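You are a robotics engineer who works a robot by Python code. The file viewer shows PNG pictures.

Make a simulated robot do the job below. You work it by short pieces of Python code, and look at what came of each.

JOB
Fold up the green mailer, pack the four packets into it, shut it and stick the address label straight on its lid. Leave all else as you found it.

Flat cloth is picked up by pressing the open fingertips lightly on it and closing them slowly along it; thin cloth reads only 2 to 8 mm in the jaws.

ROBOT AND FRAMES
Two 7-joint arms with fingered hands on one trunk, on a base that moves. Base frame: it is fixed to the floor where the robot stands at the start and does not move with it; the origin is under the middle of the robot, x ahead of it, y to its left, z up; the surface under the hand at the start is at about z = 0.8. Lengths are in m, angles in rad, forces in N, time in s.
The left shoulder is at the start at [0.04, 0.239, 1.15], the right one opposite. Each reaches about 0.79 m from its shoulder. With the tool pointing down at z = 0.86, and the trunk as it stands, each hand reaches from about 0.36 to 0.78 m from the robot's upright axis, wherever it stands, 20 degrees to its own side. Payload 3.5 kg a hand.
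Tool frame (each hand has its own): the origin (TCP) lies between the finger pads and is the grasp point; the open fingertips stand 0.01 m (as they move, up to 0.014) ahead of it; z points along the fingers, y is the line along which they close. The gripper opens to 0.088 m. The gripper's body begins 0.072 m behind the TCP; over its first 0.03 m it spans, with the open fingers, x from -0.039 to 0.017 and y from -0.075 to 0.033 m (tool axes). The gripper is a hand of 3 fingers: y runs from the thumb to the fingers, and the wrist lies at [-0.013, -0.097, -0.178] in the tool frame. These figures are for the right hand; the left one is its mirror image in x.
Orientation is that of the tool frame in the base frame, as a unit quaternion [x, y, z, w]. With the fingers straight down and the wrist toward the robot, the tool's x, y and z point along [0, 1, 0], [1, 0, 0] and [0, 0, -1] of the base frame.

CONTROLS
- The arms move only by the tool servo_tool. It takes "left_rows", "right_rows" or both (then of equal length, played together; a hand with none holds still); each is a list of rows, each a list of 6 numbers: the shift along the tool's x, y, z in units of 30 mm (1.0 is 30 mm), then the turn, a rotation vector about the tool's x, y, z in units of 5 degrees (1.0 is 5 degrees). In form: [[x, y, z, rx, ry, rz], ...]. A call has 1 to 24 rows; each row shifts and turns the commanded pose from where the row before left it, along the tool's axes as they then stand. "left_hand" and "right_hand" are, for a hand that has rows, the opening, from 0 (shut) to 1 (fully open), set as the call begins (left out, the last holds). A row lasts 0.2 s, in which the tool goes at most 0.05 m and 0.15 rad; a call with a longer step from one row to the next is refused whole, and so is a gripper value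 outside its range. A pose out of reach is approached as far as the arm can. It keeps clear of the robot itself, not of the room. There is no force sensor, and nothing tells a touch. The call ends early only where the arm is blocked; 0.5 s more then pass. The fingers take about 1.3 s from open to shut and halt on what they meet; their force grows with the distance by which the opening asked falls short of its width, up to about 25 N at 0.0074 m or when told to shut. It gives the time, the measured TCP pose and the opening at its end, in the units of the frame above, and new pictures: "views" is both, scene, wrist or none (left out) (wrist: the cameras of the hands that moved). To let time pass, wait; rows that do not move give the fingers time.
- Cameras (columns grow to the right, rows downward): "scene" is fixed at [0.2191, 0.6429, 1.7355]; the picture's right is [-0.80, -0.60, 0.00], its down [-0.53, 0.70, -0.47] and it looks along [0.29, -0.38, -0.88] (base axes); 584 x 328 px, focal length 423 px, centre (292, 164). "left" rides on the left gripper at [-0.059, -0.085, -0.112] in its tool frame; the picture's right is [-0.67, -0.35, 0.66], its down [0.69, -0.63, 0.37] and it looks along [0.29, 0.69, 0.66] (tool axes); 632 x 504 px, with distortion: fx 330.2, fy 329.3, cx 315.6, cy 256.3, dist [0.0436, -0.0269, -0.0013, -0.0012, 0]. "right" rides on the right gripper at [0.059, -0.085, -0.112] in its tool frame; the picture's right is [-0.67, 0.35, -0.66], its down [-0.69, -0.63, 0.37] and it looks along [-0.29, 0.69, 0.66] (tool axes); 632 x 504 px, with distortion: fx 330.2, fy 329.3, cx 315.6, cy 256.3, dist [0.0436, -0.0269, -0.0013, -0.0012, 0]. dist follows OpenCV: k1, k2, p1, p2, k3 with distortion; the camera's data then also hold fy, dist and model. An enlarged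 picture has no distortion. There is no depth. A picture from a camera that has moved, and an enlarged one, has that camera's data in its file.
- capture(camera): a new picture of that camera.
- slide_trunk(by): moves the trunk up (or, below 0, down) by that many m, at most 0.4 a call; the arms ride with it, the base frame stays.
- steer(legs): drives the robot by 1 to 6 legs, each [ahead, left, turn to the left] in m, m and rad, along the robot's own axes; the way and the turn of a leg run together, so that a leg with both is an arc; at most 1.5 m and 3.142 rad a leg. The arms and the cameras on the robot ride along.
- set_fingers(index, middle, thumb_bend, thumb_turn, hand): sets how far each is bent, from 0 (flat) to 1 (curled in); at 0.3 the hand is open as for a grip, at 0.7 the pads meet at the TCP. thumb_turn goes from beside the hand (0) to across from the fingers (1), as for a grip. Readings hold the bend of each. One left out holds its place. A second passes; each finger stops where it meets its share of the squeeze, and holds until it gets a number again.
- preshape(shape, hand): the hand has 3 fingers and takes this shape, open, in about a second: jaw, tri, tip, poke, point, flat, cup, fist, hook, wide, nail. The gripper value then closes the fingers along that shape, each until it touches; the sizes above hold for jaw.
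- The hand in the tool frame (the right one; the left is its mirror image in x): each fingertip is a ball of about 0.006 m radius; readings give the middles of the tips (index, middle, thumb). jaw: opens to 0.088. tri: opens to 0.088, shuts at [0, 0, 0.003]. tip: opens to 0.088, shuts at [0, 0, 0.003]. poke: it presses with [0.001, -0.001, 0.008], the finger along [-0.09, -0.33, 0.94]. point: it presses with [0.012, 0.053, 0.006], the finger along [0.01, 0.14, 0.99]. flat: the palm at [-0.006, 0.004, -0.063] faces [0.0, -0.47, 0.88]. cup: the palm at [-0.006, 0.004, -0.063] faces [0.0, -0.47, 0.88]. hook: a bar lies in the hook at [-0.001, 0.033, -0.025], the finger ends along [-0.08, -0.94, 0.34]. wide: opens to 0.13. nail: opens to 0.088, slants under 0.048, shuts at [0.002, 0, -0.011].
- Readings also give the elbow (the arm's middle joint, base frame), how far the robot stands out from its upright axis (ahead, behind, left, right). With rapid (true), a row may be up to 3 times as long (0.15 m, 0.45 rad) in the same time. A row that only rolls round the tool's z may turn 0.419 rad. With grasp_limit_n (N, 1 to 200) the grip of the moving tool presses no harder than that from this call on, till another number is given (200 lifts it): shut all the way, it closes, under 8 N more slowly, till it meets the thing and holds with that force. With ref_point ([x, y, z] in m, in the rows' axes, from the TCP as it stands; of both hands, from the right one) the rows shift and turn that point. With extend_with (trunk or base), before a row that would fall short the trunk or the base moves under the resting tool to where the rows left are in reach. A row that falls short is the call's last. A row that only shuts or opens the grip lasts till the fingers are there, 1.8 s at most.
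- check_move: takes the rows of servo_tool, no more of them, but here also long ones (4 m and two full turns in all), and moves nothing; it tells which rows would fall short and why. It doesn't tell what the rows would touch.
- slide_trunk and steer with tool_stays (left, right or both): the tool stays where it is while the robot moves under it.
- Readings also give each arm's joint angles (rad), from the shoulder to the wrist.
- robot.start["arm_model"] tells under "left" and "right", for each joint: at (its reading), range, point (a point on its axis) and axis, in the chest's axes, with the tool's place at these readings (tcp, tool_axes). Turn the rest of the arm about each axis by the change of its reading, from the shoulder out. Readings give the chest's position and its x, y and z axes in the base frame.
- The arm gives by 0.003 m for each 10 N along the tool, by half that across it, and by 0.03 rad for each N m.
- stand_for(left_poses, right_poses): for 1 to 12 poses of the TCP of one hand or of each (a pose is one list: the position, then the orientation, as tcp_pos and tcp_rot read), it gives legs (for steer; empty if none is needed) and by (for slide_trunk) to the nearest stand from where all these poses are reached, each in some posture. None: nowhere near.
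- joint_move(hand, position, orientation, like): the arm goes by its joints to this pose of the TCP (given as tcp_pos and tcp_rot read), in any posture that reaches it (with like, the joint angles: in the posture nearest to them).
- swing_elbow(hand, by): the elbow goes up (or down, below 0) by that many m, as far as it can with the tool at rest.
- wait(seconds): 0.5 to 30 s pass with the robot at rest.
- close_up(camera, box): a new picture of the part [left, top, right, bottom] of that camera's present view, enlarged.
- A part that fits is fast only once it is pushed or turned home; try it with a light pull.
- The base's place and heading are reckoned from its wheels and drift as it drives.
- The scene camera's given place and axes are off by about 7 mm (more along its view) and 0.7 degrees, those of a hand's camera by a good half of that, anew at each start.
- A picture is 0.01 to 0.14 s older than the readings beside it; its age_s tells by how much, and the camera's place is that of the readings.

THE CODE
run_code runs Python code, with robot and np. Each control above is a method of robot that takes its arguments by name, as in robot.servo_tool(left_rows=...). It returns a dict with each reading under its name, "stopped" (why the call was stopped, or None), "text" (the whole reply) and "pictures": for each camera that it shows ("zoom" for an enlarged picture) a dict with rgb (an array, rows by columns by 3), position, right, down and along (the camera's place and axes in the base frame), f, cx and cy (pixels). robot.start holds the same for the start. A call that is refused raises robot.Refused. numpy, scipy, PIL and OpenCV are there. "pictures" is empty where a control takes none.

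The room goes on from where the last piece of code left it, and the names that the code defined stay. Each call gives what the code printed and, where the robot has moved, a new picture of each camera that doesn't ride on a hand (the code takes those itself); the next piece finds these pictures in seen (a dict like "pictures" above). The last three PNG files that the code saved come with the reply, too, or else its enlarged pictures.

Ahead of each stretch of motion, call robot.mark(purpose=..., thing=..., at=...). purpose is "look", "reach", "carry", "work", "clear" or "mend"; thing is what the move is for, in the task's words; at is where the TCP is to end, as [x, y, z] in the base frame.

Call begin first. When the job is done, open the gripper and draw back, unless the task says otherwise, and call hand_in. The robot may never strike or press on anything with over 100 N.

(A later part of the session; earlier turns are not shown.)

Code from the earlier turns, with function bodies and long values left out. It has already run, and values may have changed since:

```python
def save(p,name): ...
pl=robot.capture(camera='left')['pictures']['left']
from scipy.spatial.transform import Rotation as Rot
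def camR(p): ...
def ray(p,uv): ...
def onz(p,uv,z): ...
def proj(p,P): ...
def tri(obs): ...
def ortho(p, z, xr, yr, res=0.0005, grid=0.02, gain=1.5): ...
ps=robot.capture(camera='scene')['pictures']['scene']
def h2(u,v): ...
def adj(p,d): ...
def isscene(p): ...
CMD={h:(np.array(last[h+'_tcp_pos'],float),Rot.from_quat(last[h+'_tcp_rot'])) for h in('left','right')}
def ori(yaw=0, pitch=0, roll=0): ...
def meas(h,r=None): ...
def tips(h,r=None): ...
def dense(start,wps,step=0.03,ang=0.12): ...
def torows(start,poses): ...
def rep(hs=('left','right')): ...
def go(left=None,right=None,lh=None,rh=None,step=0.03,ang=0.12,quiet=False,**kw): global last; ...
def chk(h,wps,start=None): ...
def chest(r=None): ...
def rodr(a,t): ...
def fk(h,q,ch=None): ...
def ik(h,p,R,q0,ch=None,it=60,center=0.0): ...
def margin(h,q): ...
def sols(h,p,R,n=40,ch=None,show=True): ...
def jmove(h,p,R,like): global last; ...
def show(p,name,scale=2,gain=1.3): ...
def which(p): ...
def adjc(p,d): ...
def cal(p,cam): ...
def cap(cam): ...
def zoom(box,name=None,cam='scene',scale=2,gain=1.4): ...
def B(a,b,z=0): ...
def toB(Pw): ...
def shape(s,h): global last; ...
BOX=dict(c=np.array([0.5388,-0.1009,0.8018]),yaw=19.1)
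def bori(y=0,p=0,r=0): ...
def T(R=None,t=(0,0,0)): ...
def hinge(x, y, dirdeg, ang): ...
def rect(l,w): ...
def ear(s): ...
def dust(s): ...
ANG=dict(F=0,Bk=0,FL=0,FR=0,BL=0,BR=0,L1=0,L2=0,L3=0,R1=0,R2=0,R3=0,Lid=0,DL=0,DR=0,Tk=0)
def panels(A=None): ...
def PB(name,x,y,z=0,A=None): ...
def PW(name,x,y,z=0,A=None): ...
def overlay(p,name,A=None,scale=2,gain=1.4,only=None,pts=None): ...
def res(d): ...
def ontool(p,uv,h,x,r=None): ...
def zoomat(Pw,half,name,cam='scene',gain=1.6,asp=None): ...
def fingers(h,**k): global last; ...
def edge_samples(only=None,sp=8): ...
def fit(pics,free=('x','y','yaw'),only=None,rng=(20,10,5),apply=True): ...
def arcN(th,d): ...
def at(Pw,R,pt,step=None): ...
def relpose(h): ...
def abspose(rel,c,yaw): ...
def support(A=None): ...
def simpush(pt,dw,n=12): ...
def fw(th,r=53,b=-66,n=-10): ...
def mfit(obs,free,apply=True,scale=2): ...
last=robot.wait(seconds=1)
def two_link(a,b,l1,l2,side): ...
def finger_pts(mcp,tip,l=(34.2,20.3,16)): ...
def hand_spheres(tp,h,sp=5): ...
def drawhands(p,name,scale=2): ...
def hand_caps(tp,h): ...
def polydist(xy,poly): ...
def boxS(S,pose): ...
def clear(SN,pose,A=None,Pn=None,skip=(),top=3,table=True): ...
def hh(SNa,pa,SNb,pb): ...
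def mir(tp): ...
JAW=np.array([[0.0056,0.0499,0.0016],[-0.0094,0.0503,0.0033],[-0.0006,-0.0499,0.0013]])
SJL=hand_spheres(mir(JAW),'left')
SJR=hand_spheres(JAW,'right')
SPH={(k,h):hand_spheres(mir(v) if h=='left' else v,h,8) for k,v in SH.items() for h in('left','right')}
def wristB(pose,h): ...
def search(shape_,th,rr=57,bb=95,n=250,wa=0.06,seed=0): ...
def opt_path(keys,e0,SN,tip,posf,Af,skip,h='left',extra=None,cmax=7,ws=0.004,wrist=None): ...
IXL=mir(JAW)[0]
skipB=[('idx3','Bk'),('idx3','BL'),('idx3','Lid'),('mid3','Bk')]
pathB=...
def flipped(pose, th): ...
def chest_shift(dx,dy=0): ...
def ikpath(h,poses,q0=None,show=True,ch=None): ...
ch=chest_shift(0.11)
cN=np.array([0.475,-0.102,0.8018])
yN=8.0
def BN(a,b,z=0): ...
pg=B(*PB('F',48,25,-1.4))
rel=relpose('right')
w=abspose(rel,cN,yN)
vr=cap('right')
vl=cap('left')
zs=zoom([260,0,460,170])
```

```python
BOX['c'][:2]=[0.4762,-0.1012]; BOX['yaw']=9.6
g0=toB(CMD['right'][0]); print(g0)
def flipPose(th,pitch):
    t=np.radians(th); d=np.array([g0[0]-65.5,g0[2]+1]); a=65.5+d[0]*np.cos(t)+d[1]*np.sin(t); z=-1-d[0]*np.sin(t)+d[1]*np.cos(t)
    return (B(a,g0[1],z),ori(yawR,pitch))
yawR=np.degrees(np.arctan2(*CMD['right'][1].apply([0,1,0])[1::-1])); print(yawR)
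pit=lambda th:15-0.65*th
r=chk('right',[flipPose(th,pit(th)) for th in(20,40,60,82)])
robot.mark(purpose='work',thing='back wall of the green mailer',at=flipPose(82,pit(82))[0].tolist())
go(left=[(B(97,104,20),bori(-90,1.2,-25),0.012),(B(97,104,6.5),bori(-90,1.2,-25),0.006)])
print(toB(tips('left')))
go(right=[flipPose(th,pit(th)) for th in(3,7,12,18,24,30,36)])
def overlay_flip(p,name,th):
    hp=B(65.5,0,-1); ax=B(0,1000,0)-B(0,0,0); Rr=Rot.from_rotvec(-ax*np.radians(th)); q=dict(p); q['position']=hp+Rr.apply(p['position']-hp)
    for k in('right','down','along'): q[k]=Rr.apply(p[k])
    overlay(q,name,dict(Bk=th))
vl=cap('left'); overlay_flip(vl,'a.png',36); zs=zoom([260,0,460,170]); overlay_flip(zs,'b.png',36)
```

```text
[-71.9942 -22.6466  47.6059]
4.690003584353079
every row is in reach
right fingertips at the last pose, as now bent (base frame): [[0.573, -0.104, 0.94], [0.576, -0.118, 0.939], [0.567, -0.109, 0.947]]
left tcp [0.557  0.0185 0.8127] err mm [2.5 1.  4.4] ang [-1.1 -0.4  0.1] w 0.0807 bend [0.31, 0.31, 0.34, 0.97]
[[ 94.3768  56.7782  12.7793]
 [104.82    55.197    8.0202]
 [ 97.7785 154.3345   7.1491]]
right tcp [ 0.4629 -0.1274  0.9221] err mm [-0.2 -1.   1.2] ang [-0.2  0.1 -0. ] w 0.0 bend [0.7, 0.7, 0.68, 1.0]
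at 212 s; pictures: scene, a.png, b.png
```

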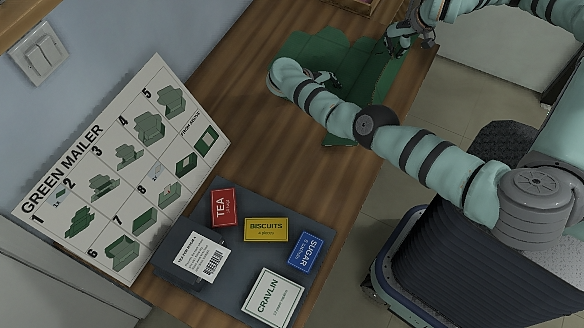

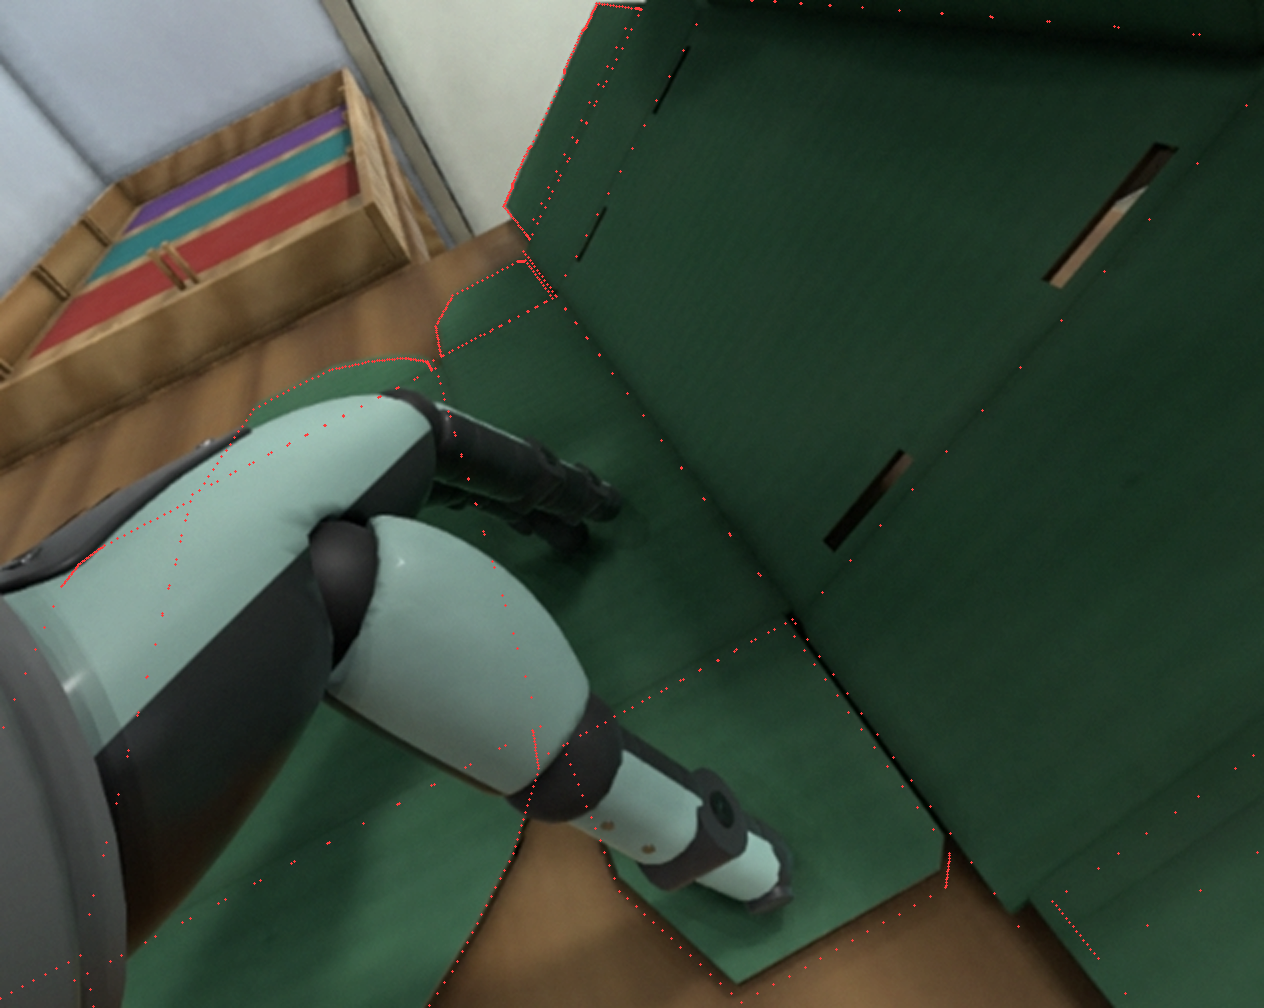

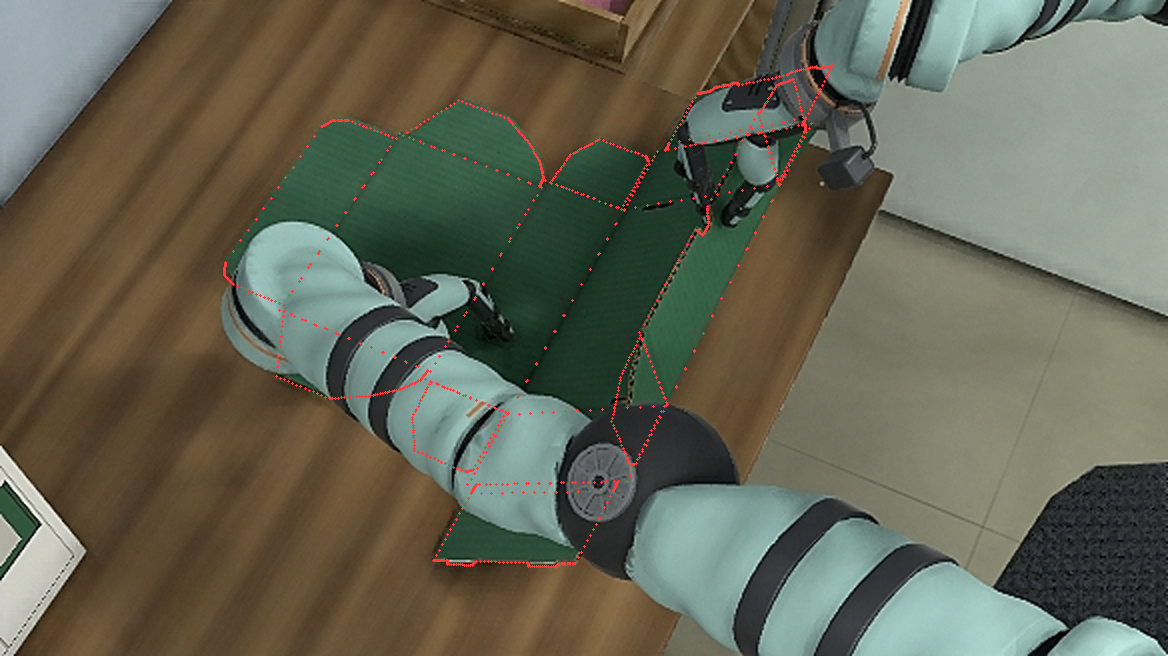

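```python
go(right=[flipPose(th,pit(th)) for th in(42,48,54,60,66,72,77,82,86)])
print(last['right_joint angles'],last['right_elbow'])
vl=cap('left'); overlay_flip(vl,'a.png',86); zs=zoom([260,0,460,170]); overlay_flip(zs,'b.png',86); show(cap('right'),'c.png')
```

```text
right tcp [ 0.583  -0.1058  0.9444] err mm [0.1 0.3 3.1] ang [0.  0.7 0.1] w 0.0 bend [0.7, 0.71, 0.67, 1.0]
[1.494, 0.405, -0.833, 0.761, 1.979, -2.232, 1.286] [0.3752, -0.2459, 1.1151]
at 221 s; pictures: scene, a.png, b.png, c.png
```

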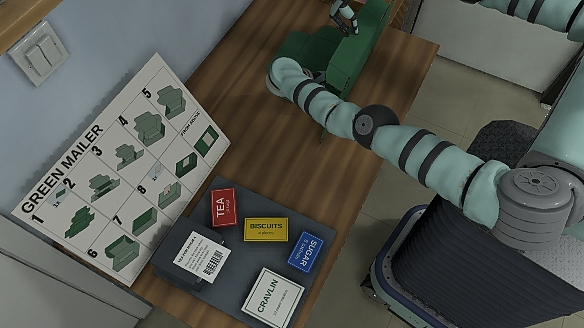

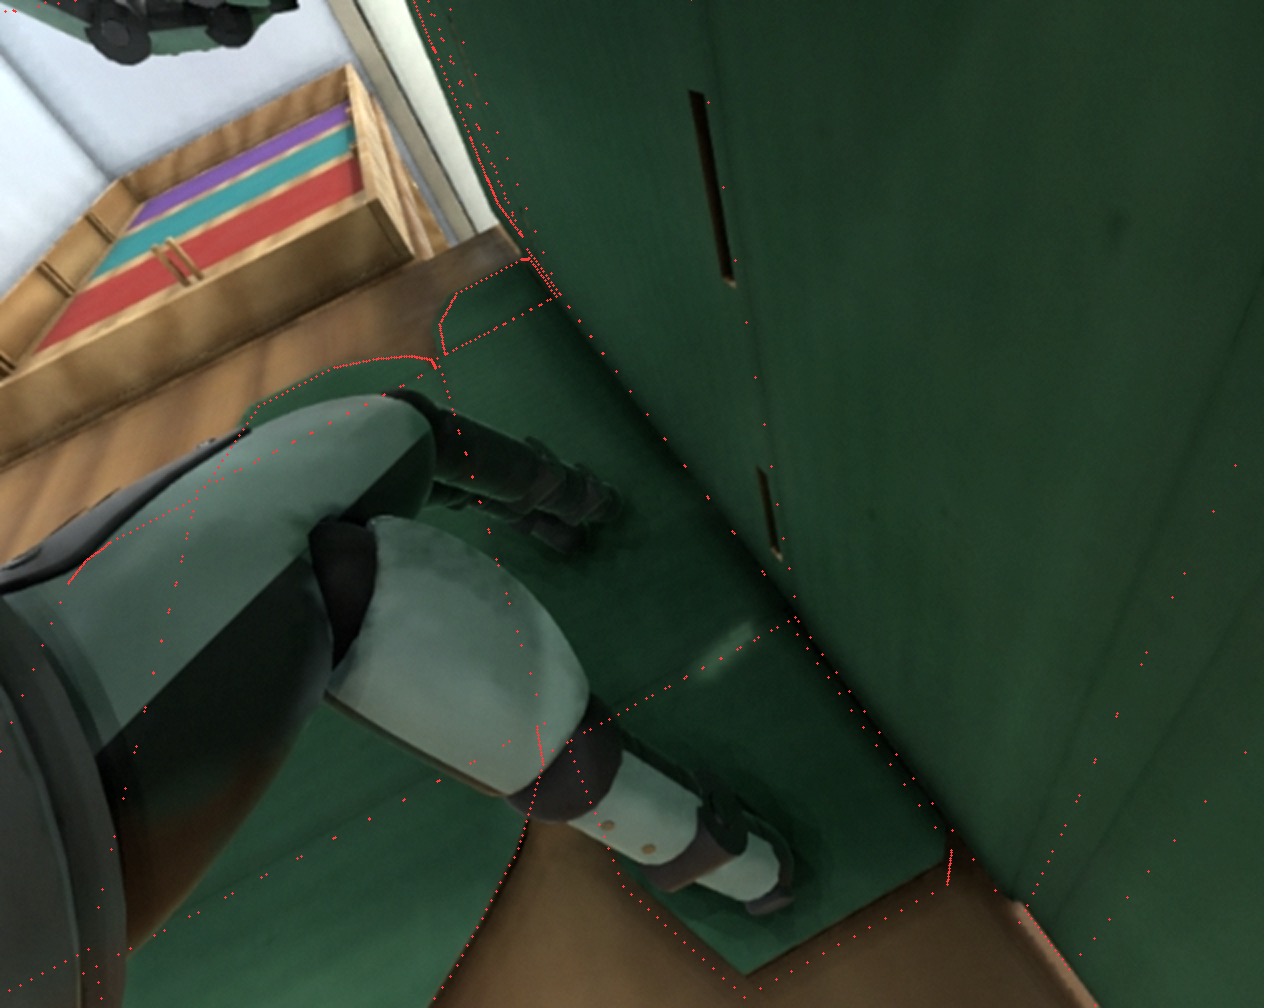

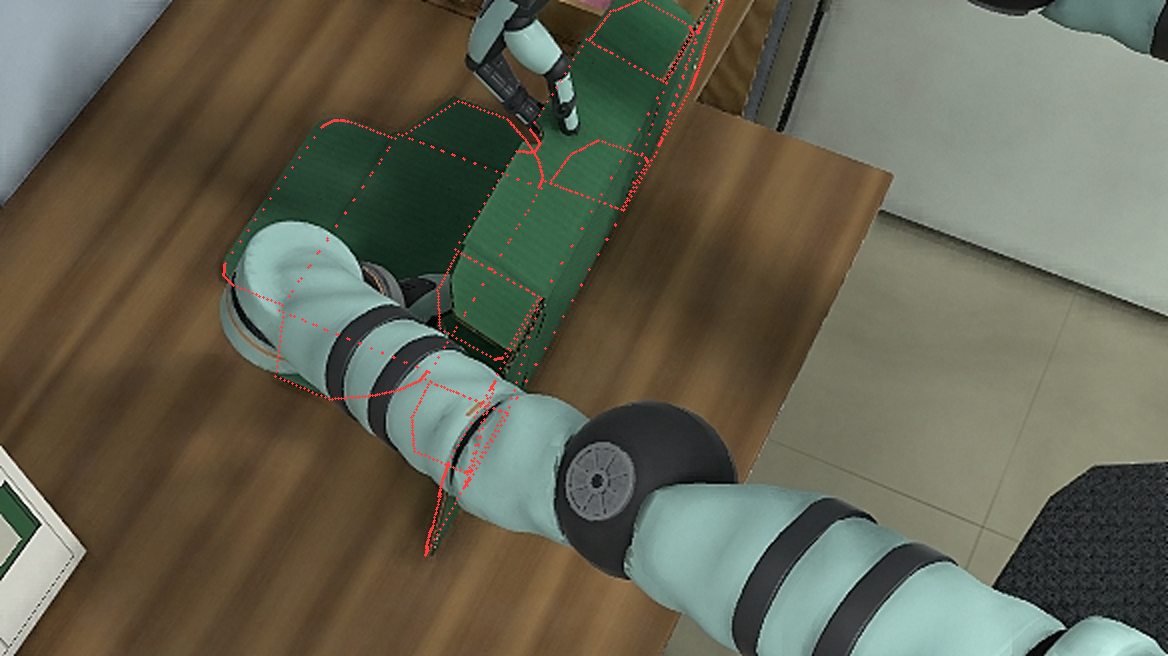

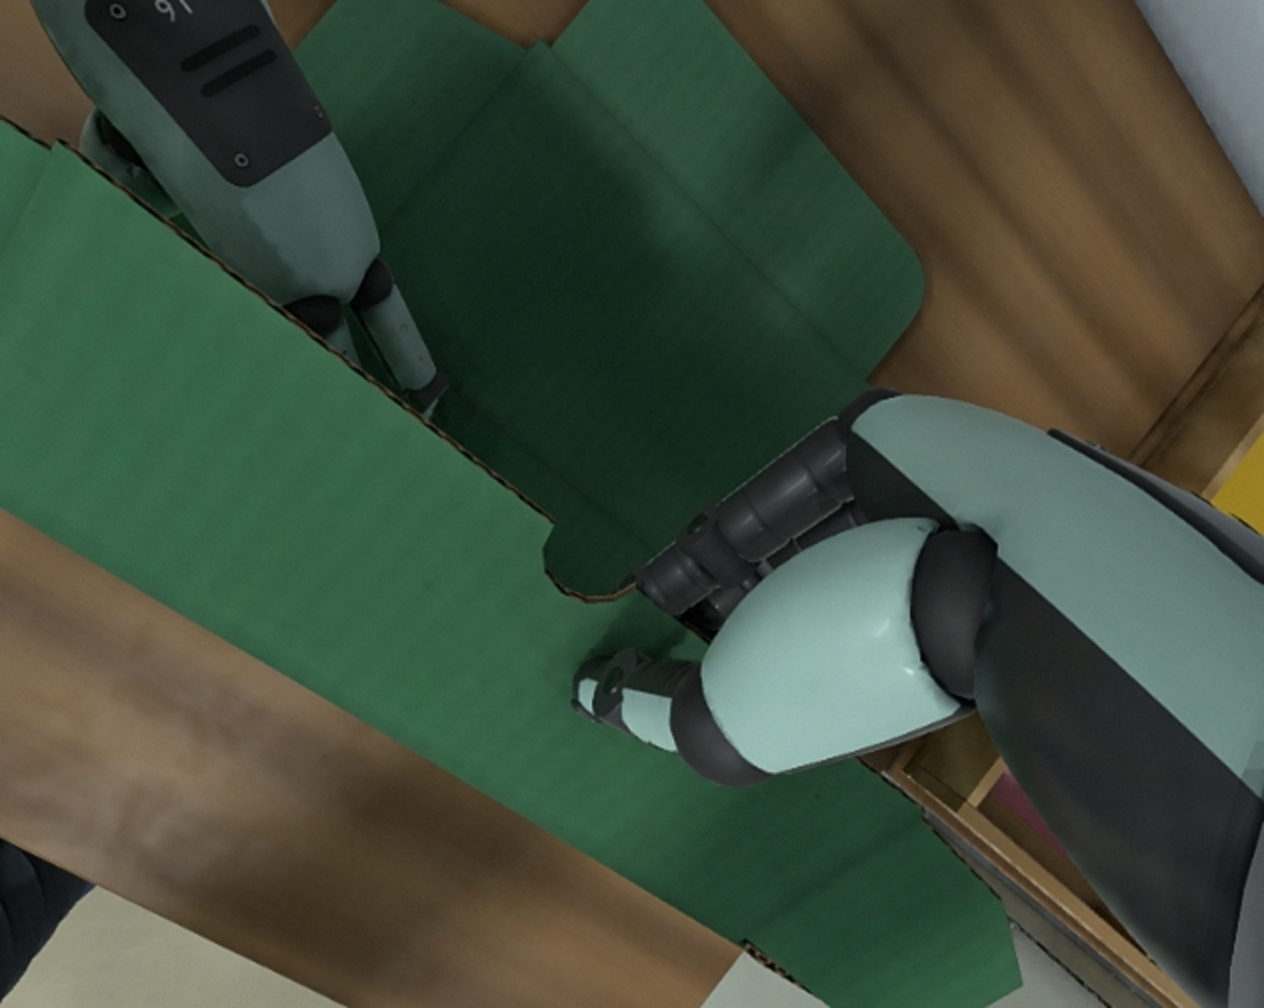

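```python
go(right=[flipPose(th,pit(th)) for th in(78,70,62,54,46)])
Rpush=bori(-36,-24,-90); wL=at(B(112,215,40),Rpush,IXL)
r=chk('left',[(B(105,125,35),bori(-90,0,-25)),(B(115,215,60),bori(-70,-10,-50)),wL])
print([clear(SJL,flipped(w,46),dict(Bk=46),top=1,table=False) for w in dense(CMD['left'],[(B(105,125,35),bori(-90,0,-25)),(B(115,215,60),bori(-70,-10,-50))],0.03,0.2)])
print([clear(SJL,w,dict(Bk=35),top=1) for w in dense((B(115,215,60),bori(-70,-10,-50)),[wL],0.03,0.3)])
```

```text
right tcp [ 0.4842 -0.1247  0.9355] err mm [-0.7 -2.   2. ] ang [ 0.1 -0.1  0.1] w 0.0 bend [0.71, 0.7, 0.67, 1.0]
left hand would fall short: row 2 (row 2: the arm is stretched; short by 0.026 m and 0.175 rad; another posture of the arm reaches the last pose; with extend_with the robot looks for a place from which the rows are in reach)
left fingertips at the last pose, as now bent (base frame): [[0.549, 0.129, 0.842], [0.545, 0.131, 0.829], [0.467, 0.172, 0.878]]
[[(8.3, 'mid3', 'Bk')], [(22.0, 'mid3', 'Bk')], [(26.1, 'mid3', 'Bk')], [(29.7, 'mid3', 'BL')], [(33.5, 'mid3', 'BL')], [(41.7, 'mid3', 'BL')]]
[[(26.6, 'mid3', 'BL')], [(27.6, 'mid3', 'BL')], [(28.2, 'mid3', 'table')], [(22.0, 'mid2', 'table')]]
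at 225 s; pictures: scene
```

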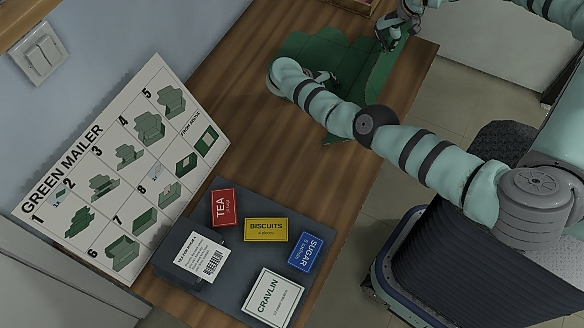

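```python
Rpush=bori(-36,-28,-90); wL=at(B(110,188,42),Rpush,IXL)
wl=[(B(100,125,36),bori(-88,0,-22)),(B(78,195,58),bori(-62,-14,-45)),wL]
r=chk('left',wl); print(wristB(wL,'left'),[clear(SJL,flipped(w,46),dict(Bk=46),top=1,table=False) for w in dense(CMD['left'],wl,0.03,0.2)])
print([clear(SJL,flipped(wL,th),dict(Bk=min(46,th+35)),top=1,table=False) for th in(46,30,15,0)])
```

```text
every row is in reach
left fingertips at the last pose, as now bent (base frame): [[0.551, 0.102, 0.844], [0.547, 0.104, 0.831], [0.472, 0.143, 0.886]]
[103.5682 414.6708  94.5425] [[(9.0, 'mid3', 'Bk')], [(23.4, 'mid3', 'Bk')], [(26.0, 'mid3', 'Bk')], [(28.0, 'mid3', 'BL')], [(29.7, 'mid3', 'BL')], [(31.1, 'mid3', 'BL')], [(30.3, 'mid3', 'BL')], [(28.8, 'th2', 'L3')], [(27.9, 'th2', 'L3')], [(27.8, 'th2', 'L3')], [(28.4, 'th2', 'L3')], [(29.8, 'th2', 'L3')]]
[[(29.8, 'th2', 'L3')], [(22.2, 'mid3', 'BL')], [(17.2, 'mid3', 'BL')], [(16.7, 'mid3', 'BL')]]
at 228 s; pictures: scene
```

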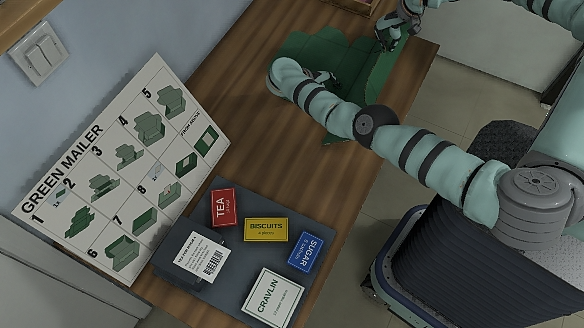

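```python
robot.mark(purpose='reach',thing='back wall of the green mailer',at=wL[0].tolist())
go(left=wl,ang=0.14)
print(last['left_joint angles'],last['left_elbow'])
robot.mark(purpose='work',thing='back wall of the green mailer',at=flipPose(0,15)[0].tolist())
go(right=[flipPose(th,pit(th)) for th in(39,32,25,18,12,7,3,0)])
vl=cap('left'); vr=cap('right'); zs=zoom([260,0,460,170])
overlay(vl,'a.png',dict(Bk=38)); overlay(vr,'b.png',dict(Bk=38)); overlay(zs,'c.png',dict(Bk=38))
```

```text
left tcp [0.5123 0.1251 0.8638] err mm [0.1 0.4 1.5] ang [-0.2 -0.1 -0.2] w 0.0816 bend [0.31, 0.3, 0.34, 0.97]
[0.653, 0.668, -0.485, 1.227, 2.485, -1.318, 0.799] [0.2339, 0.3938, 0.9445]
right tcp [ 0.4096 -0.1363  0.851 ] err mm [ 0.6 -0.8  1.6] ang [ 0.1  0.3 -0. ] w 0.0 bend [0.7, 0.7, 0.68, 1.0]
at 239 s; pictures: scene, a.png, b.png, c.png
```

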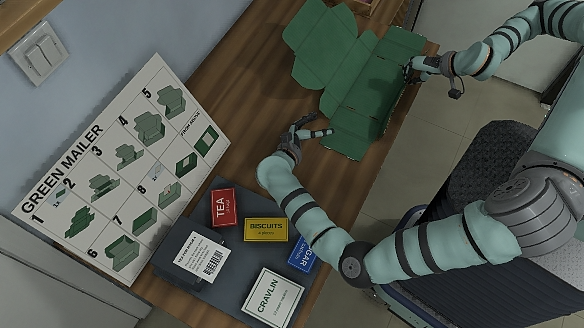

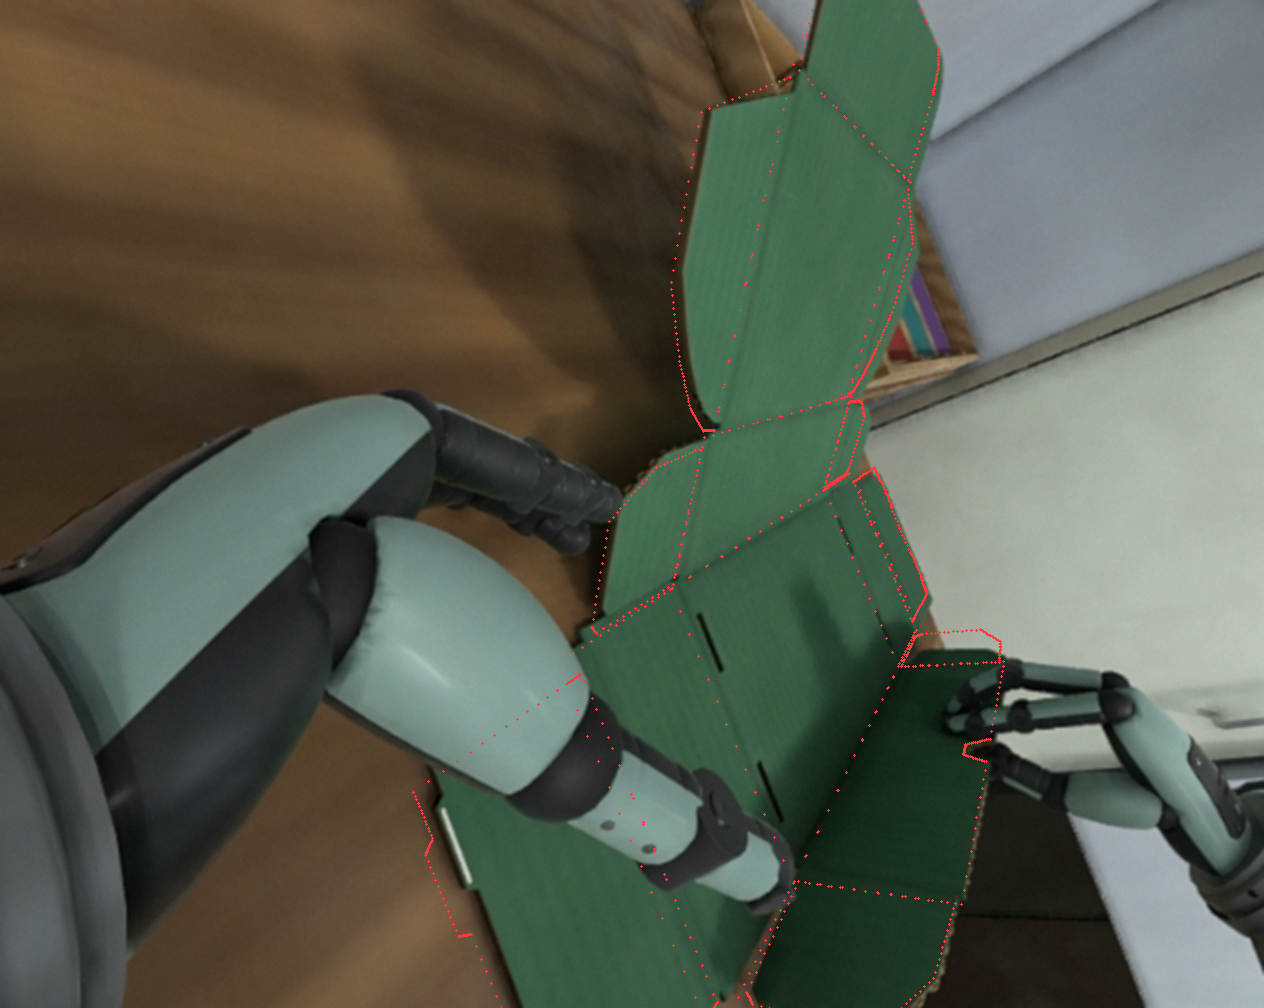

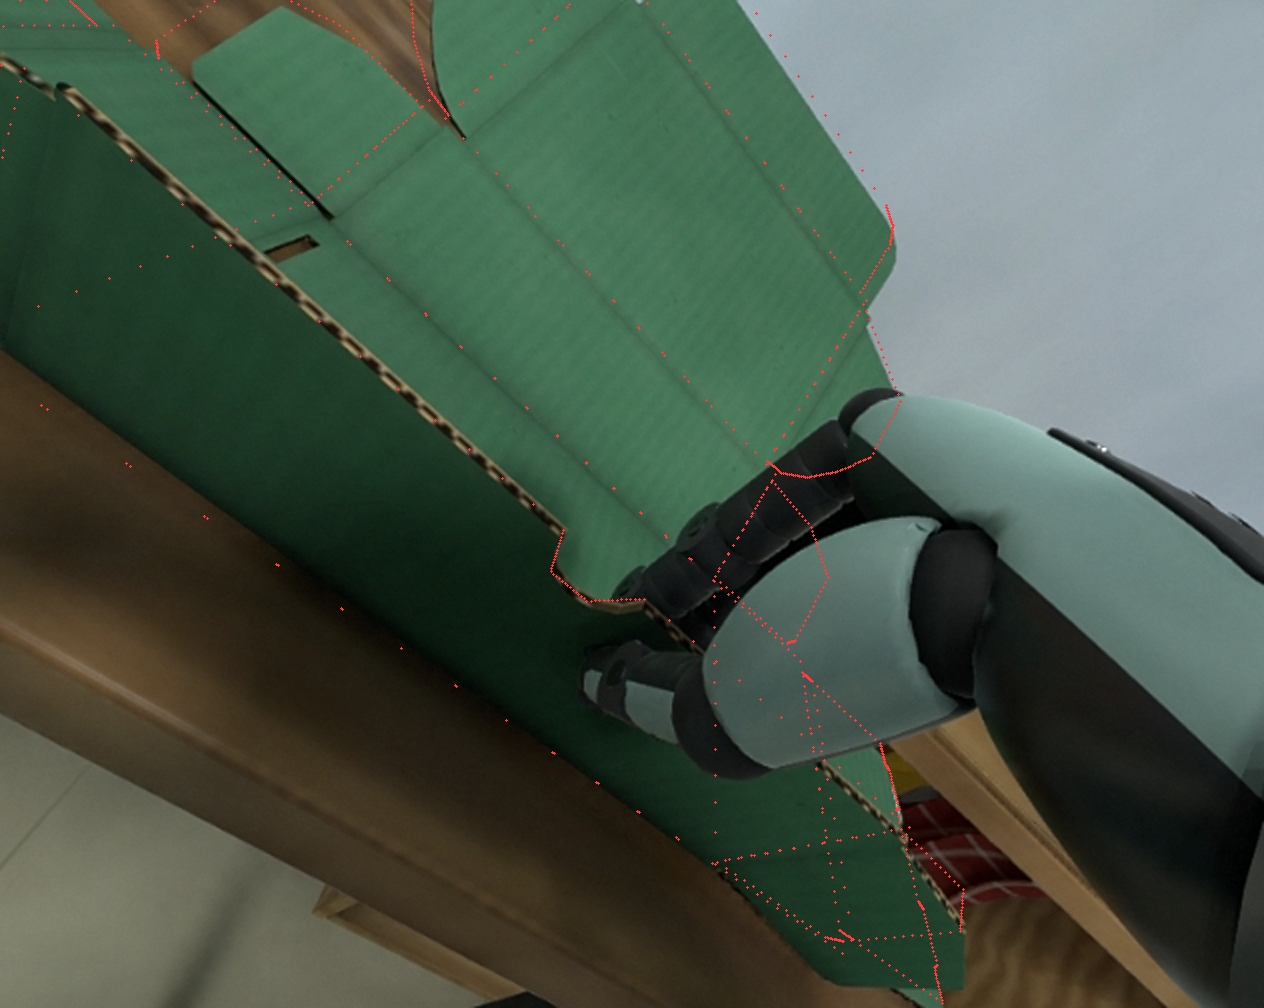

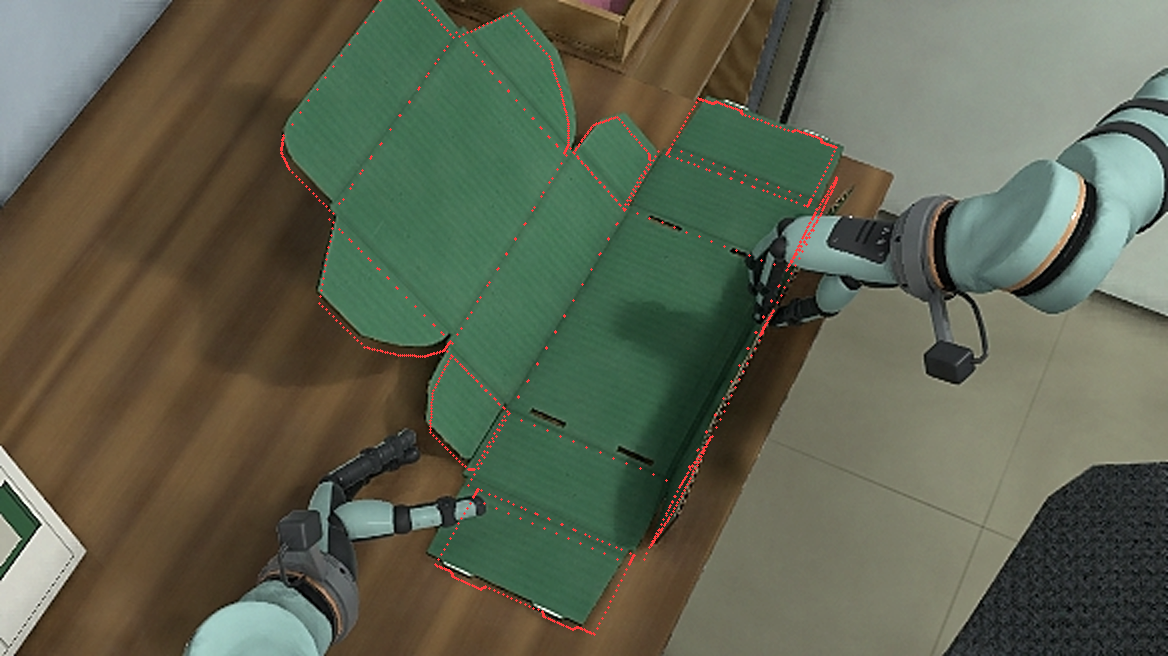

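```python
ANG['Bk']=40
mfit([(zs,'L3',(60.8,-58.2),(427,552)),(zs,'L3',(60.8,58.2),(584,623)),(zs,'R3',(60.8,-58.2),(843,147)),(zs,'DL',(55,-97),(318,288)),(zs,'DL',(55,-53.6),(361,336)),(zs,'DR',(55,97),(521,9)),(zs,'Lid',(0,100.5),(449,333)),
(vl,'DL',(55,-97),(711,109)),(vl,'DL',(55,-53.6),(686,270)),(vl,'base',(47.1,104.5),(699,614)),(vl,'base',(20.5,104.5),(721,671)),(vl,'base',(-20.5,104.5),(760,763)),(vl,'base',(-47.1,104.5),(782,821)),(vl,'base',(65.5,109.6),(677,581)),
(vr,'base',(65.5,109.6),(330,217)),(vr,'Lid',(0,100.5),(465,138)),(vr,'Lid',(123.5,-100.5),(870,318)),(vr,'F',(63.7,-108.3),(68,85)),(vr,'F',(63.7,11),(646,600))],('x','y','yaw','F','Bk','Lid'))
print(BOX)
SPH[('JAW','left')]=hand_spheres(mir(JAW),'left',8)
pathB=opt_path([42,55,70,85,100,115,130,145],(-34,-26,-91),SPH[('JAW','left')],IXL,lambda th:B(*PB('Bk',55,90,-9,dict(Bk=th))),lambda th:dict(Bk=th),skipB,wrist=lambda w:0.05*max(w[0]-90,0)+0.15*max(80-w[2],0))
ikpath('left',[o[2] for o in pathB])
e0=pathB[0][1]
for bb in(175,160,140,120,100,90):
    print(bb,clear(SJL,at(B(*PB('Bk',55,bb,-13)),bori(*e0),IXL),top=3))
```

```text
{'x': 1.4, 'y': -4.8, 'yaw': -1.6, 'F': 82.5, 'Bk': 36.6, 'Lid': 1.4} res mm 2.7
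{'c': array([ 0.4776, -0.106 ,  0.8018]), 'yaw': 7.965146067104811}
42 [-37. -27. -90.] [(7.0, 'idx2', 'Bk'), (7.0, 'palm', 'BL')] wrist [111. 317.  80.]
55 [-32. -28. -83.] [(7.0, 'idx2', 'Bk'), (7.0, 'palm', 'BL')] wrist [ 92. 311. 112.]
70 [-36. -22. -82.] [(7.1, 'mid2', 'Bk'), (7.1, 'mid2', 'BL')] wrist [ 90. 314. 110.]
85 [-40. -16. -80.] [(7.0, 'mid3', 'BL'), (7.0, 'mid2', 'Bk')] wrist [ 89. 317. 106.]
100 [-45.  -9. -76.] [(7.0, 'mid2', 'Bk'), (7.0, 'mid3', 'BL')] wrist [ 90. 316. 103.]
115 [-50.  -3. -69.] [(7.0, 'mid3', 'BL'), (7.0, 'mid2', 'Bk')] wrist [ 90. 313. 109.]
130 [-56.   1. -60.] [(7.0, 'mid2', 'Bk'), (7.0, 'mid3', 'BL')] wrist [ 90. 305. 120.]
145 [-61.   2. -49.] [(7.0, 'mid2', 'Bk'), (7.0, 'mid3', 'BL')] wrist [ 82. 293. 138.]
  q [ 0.8   0.39 -0.48  0.98  2.33 -1.32  0.76] e 0.000 m 0.53 elb [0.27 0.31 0.94]
  q [ 0.76  0.46 -0.51  1.21  2.13 -1.19  0.9 ] e 0.000 m 0.73 elb [0.26 0.33 0.94]
  q [ 0.73  0.43 -0.45  1.22  2.15 -1.28  0.82] e 0.000 m 0.71 elb [0.26 0.32 0.93]
  q [ 0.71  0.39 -0.38  1.21  2.17 -1.38  0.69] e 0.000 m 0.69 elb [0.25 0.32 0.92]
  q [ 0.7   0.36 -0.33  1.2   2.19 -1.48  0.55] e 0.000 m 0.68 elb [0.25 0.31 0.92]
  q [ 0.7   0.34 -0.31  1.21  2.16 -1.57  0.44] e 0.000 m 0.70 elb [0.25 0.3  0.92]
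  q [ 0.71  0.34 -0.32  1.24  2.11 -1.63  0.35] e 0.000 m 0.74 elb [0.25 0.3  0.92]
  q [ 0.71  0.36 -0.36  1.32  2.01 -1.65  0.29] e 0.000 m 0.76 elb [0.25 0.31 0.92]
175 [(4.9, 'mid2', 'table'), (9.7, 'idx3', 'BL'), (40.6, 'mid3', 'L1')]
160 [(4.9, 'mid2', 'table'), (5.2, 'idx3', 'BL'), (36.8, 'idx3', 'DL')]
140 [(4.2, 'idx3', 'BL'), (4.9, 'mid2', 'table'), (23.6, 'idx3', 'DL')]
120 [(4.2, 'idx3', 'BL'), (4.9, 'mid2', 'table'), (9.5, 'idx3', 'Bk')]
100 [(4.2, 'idx3', 'Bk'), (4.9, 'mid2', 'table'), (7.1, 'idx3', 'BL')]
90 [(4.2, 'idx3', 'Bk'), (4.9, 'mid2', 'table'), (8.7, 'idx3', 'Lid')]
at 239 s; pictures: none, as the robot has not moved
```

```python
robot.mark(purpose='reach',thing='back wall of the green mailer',at=pathB[0][2][0].tolist())
R0_=bori(*e0)
go(left=[at(B(*PB('Bk',57,178,-12)),R0_,IXL,0.012),at(B(*PB('Bk',57,91,-12)),R0_,IXL,0.018),at(B(*PB('Bk',55,90,-9,dict(Bk=45))),R0_,IXL,0.006)])
vl=cap('left'); overlay(vl,'a.png',dict(Bk=45))
sk=[(f,k) for f in('idx','mid','th2','th1') for k in('base','R1','table')]
for a0,b0,lean,yw in [(-33,-10,22,90),(-33,-25,22,90),(-28,-25,30,90),(-36,-25,24,90),(-30,-25,28,100),(-24,-25,35,90)]:
    pose=(B(a0,b0,10),bori(yw,0,-lean))
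    print(a0,b0,lean,yw,clear(SJR,pose,dict(Bk=60),skip=sk,top=1),[(th,clear(SJR,pose,dict(Bk=th,F=20),skip=sk+[('th','F'),('th','FR'),('cam','F'),('cam','FR')],top=1)) for th in(120,128,135)])
    ikpath('right',[pose],q0=[1.2,0.7,-1.2,1.5,1.6,-0.8,-0.6])
```

```text
left tcp [0.5345 0.023  0.8538] err mm [-0.2  0.   1.8] ang [0.2 0.1 0. ] w 0.0821 bend [0.3, 0.3, 0.34, 0.97]
-33 -10 22 90 [(2.6, 'thb', 'F')] [(120, [(-6.5, 'wrist', 'Tk')]), (128, [(-32.7, 'wrist', 'Tk')]), (135, [(-32.0, 'flange', 'Lid')])]
  q [ 0.97  1.07 -1.2   1.96  1.51 -0.7  -0.65] e 0.000 m 0.55 elb [ 0.26 -0.46  1.06]
-33 -25 22 90 [(2.6, 'thb', 'F')] [(120, [(0.2, 'wrist', 'Tk')]), (128, [(-21.2, 'wrist', 'Tk')]), (135, [(-32.0, 'flange', 'Lid')])]
  q [ 0.96  1.11 -1.19  1.95  1.57 -0.69 -0.72] e 0.000 m 0.56 elb [ 0.25 -0.47  1.06]
-28 -25 30 90 [(-2.8, 'palm', 'F')] [(120, [(17.9, 'wrist', 'Tk')]), (128, [(-8.5, 'wrist', 'Tk')]), (135, [(-31.2, 'wrist', 'Tk')])]
  q [ 0.91  1.12 -1.19  2.    1.32 -0.58 -0.67] e 0.000 m 0.51 elb [ 0.24 -0.47  1.06]
-36 -25 24 90 [(-2.4, 'thb', 'F')] [(120, [(7.7, 'wrist', 'Tk')]), (128, [(-15.2, 'wrist', 'Tk')]), (135, [(-35.0, 'wrist', 'Tk')])]
  q [ 0.94  1.12 -1.19  1.98  1.5  -0.66 -0.7 ] e 0.000 m 0.53 elb [ 0.25 -0.47  1.06]
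-30 -25 28 100 [(-2.9, 'palm', 'F')] [(120, [(7.6, 'wrist', 'Tk')]), (128, [(-16.6, 'wrist', 'Tk')]), (135, [(-31.3, 'flange', 'Lid')])]
  q [ 0.91  1.1  -1.14  1.92  1.75 -0.69 -1.1 ] e 0.000 m 0.60 elb [ 0.25 -0.47  1.06]
-24 -25 35 90 [(-5.6, 'palm', 'F')] [(120, [(27.7, 'idx2', 'F')]), (128, [(0.6, 'wrist', 'Tk')]), (135, [(-22.1, 'wrist', 'Tk')])]
  q [ 0.87  1.12 -1.18  2.02  1.15 -0.52 -0.62] e 0.000 m 0.49 elb [ 0.24 -0.47  1.05]
at 243 s; pictures: scene, a.png
```

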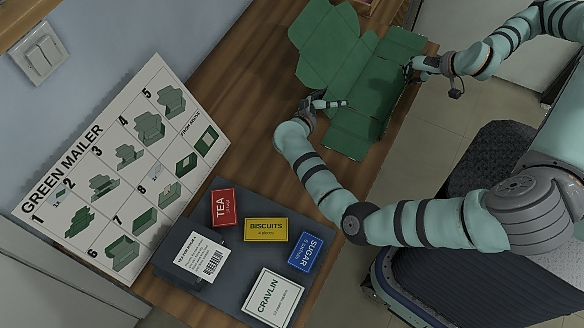

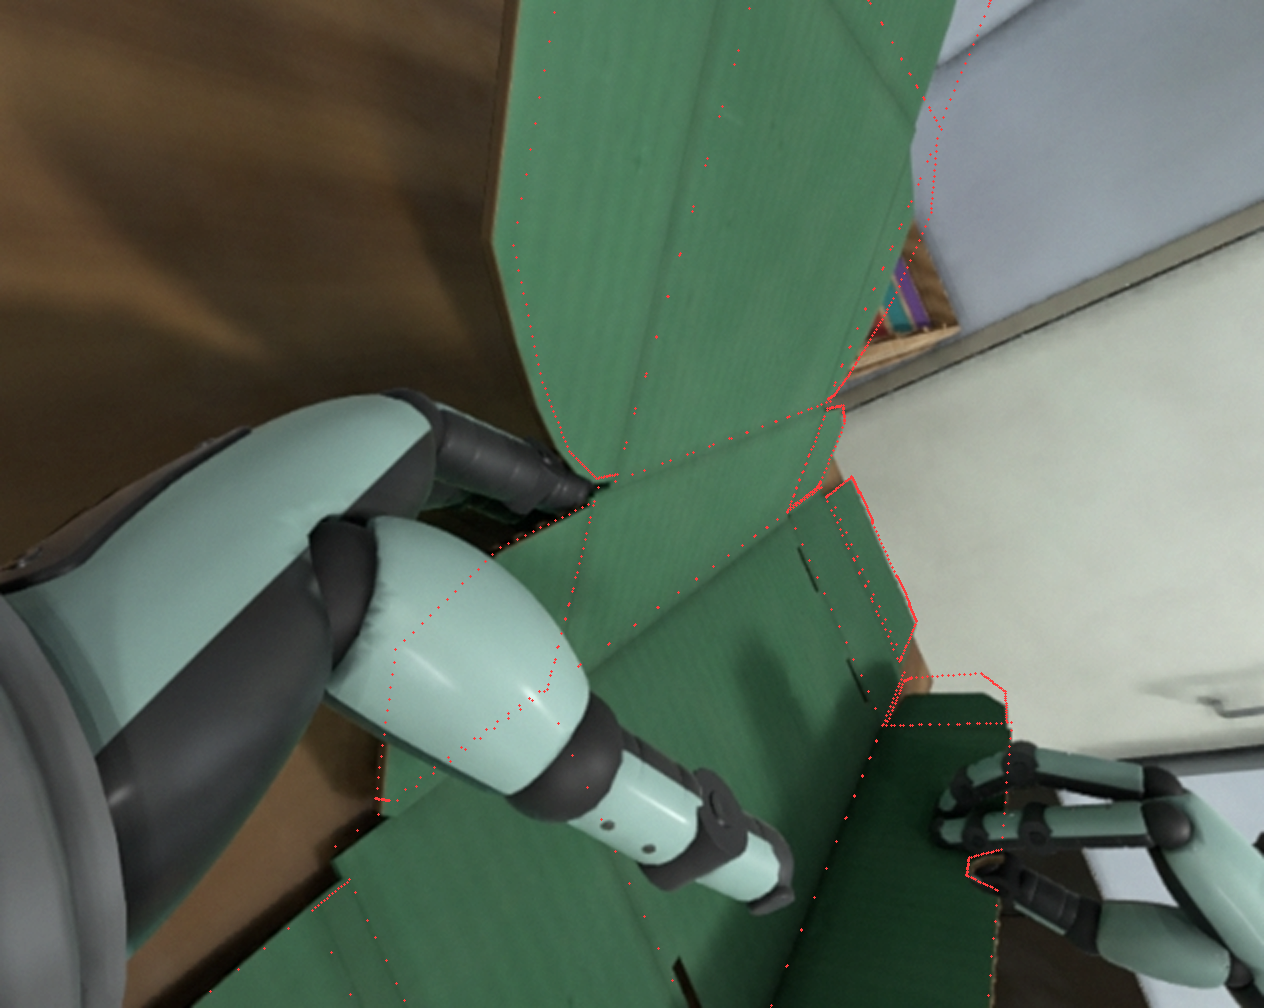

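```python
ANG['Bk']=43
Rh=bori(90,-0.5,-33); pH=(B(-25,-30,7.5),Rh)
w1=(CMD['right'][0]+[0,0,0.035],CMD['right'][1]); w2=(B(-35,-28,85),bori(55,5,-18)); w3=(B(-27,-30,45),Rh)
path=dense(CMD['right'],[w1,w2,w3,pH],0.02,0.14)
print([clear(SJR,w,skip=sk,top=1)[0] for w in path[1:]])
r=chk('right',[w1,w2,w3,pH])
```

```text
[(36.4, 'th2', 'F'), (31.8, 'th2', 'F'), (26.5, 'th2', 'F'), (20.8, 'th2', 'F'), (14.7, 'th2', 'F'), (9.2, 'th2', 'F'), (6.0, 'th2', 'F'), (7.1, 'th2', 'F'), (12.6, 'th2', 'F'), (12.8, 'th2', 'F'), (17.4, 'th2', 'F'), (18.6, 'th1', 'F'), (20.3, 'th1', 'F'), (17.2, 'idx1', 'F'), (4.8, 'thb', 'F'), (-5.2, 'palm', 'F')]
every row is in reach
right fingertips at the last pose, as now bent (base frame): [[0.456, -0.138, 0.805], [0.467, -0.134, 0.813], [0.46, -0.145, 0.809]]
at 243 s; pictures: scene
```

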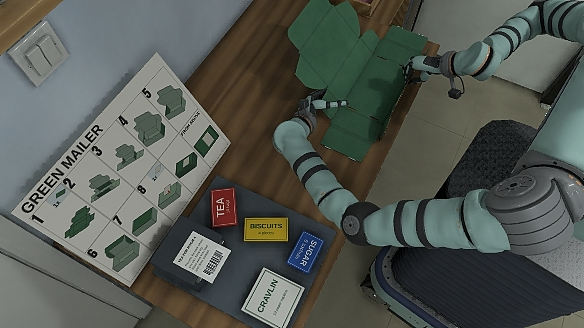

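```python
Rh=bori(90,-0.3,-31); pH=(B(-22,-30,4.5),Rh)
robot.mark(purpose='reach',thing='base of the green mailer',at=pH[0].tolist())
go(right=[CMD['right']],rh=1.0,grasp_limit_n=200,quiet=True)
go(right=[w1,w2,(B(-22,-30,45),Rh),(B(-22,-30,16),Rh,0.015),pH+(0.006,)],ang=0.14)
print(toB(tips('right')))
vl=cap('left'); vr=cap('right'); overlay(vl,'a.png'); overlay(vr,'b.png')
```

```text
right tcp [ 0.4595 -0.1392  0.8093] err mm [-0.5 -0.5  3. ] ang [ 0.5 -0.1  0.2] w 0.082 bend [0.3, 0.3, 0.35, 0.97]
[[-24.0653  18.4217   4.7531]
 [-13.8341  19.5346  10.2498]
 [-21.4106 -79.576    6.1278]]
at 255 s; pictures: scene, a.png, b.png
```

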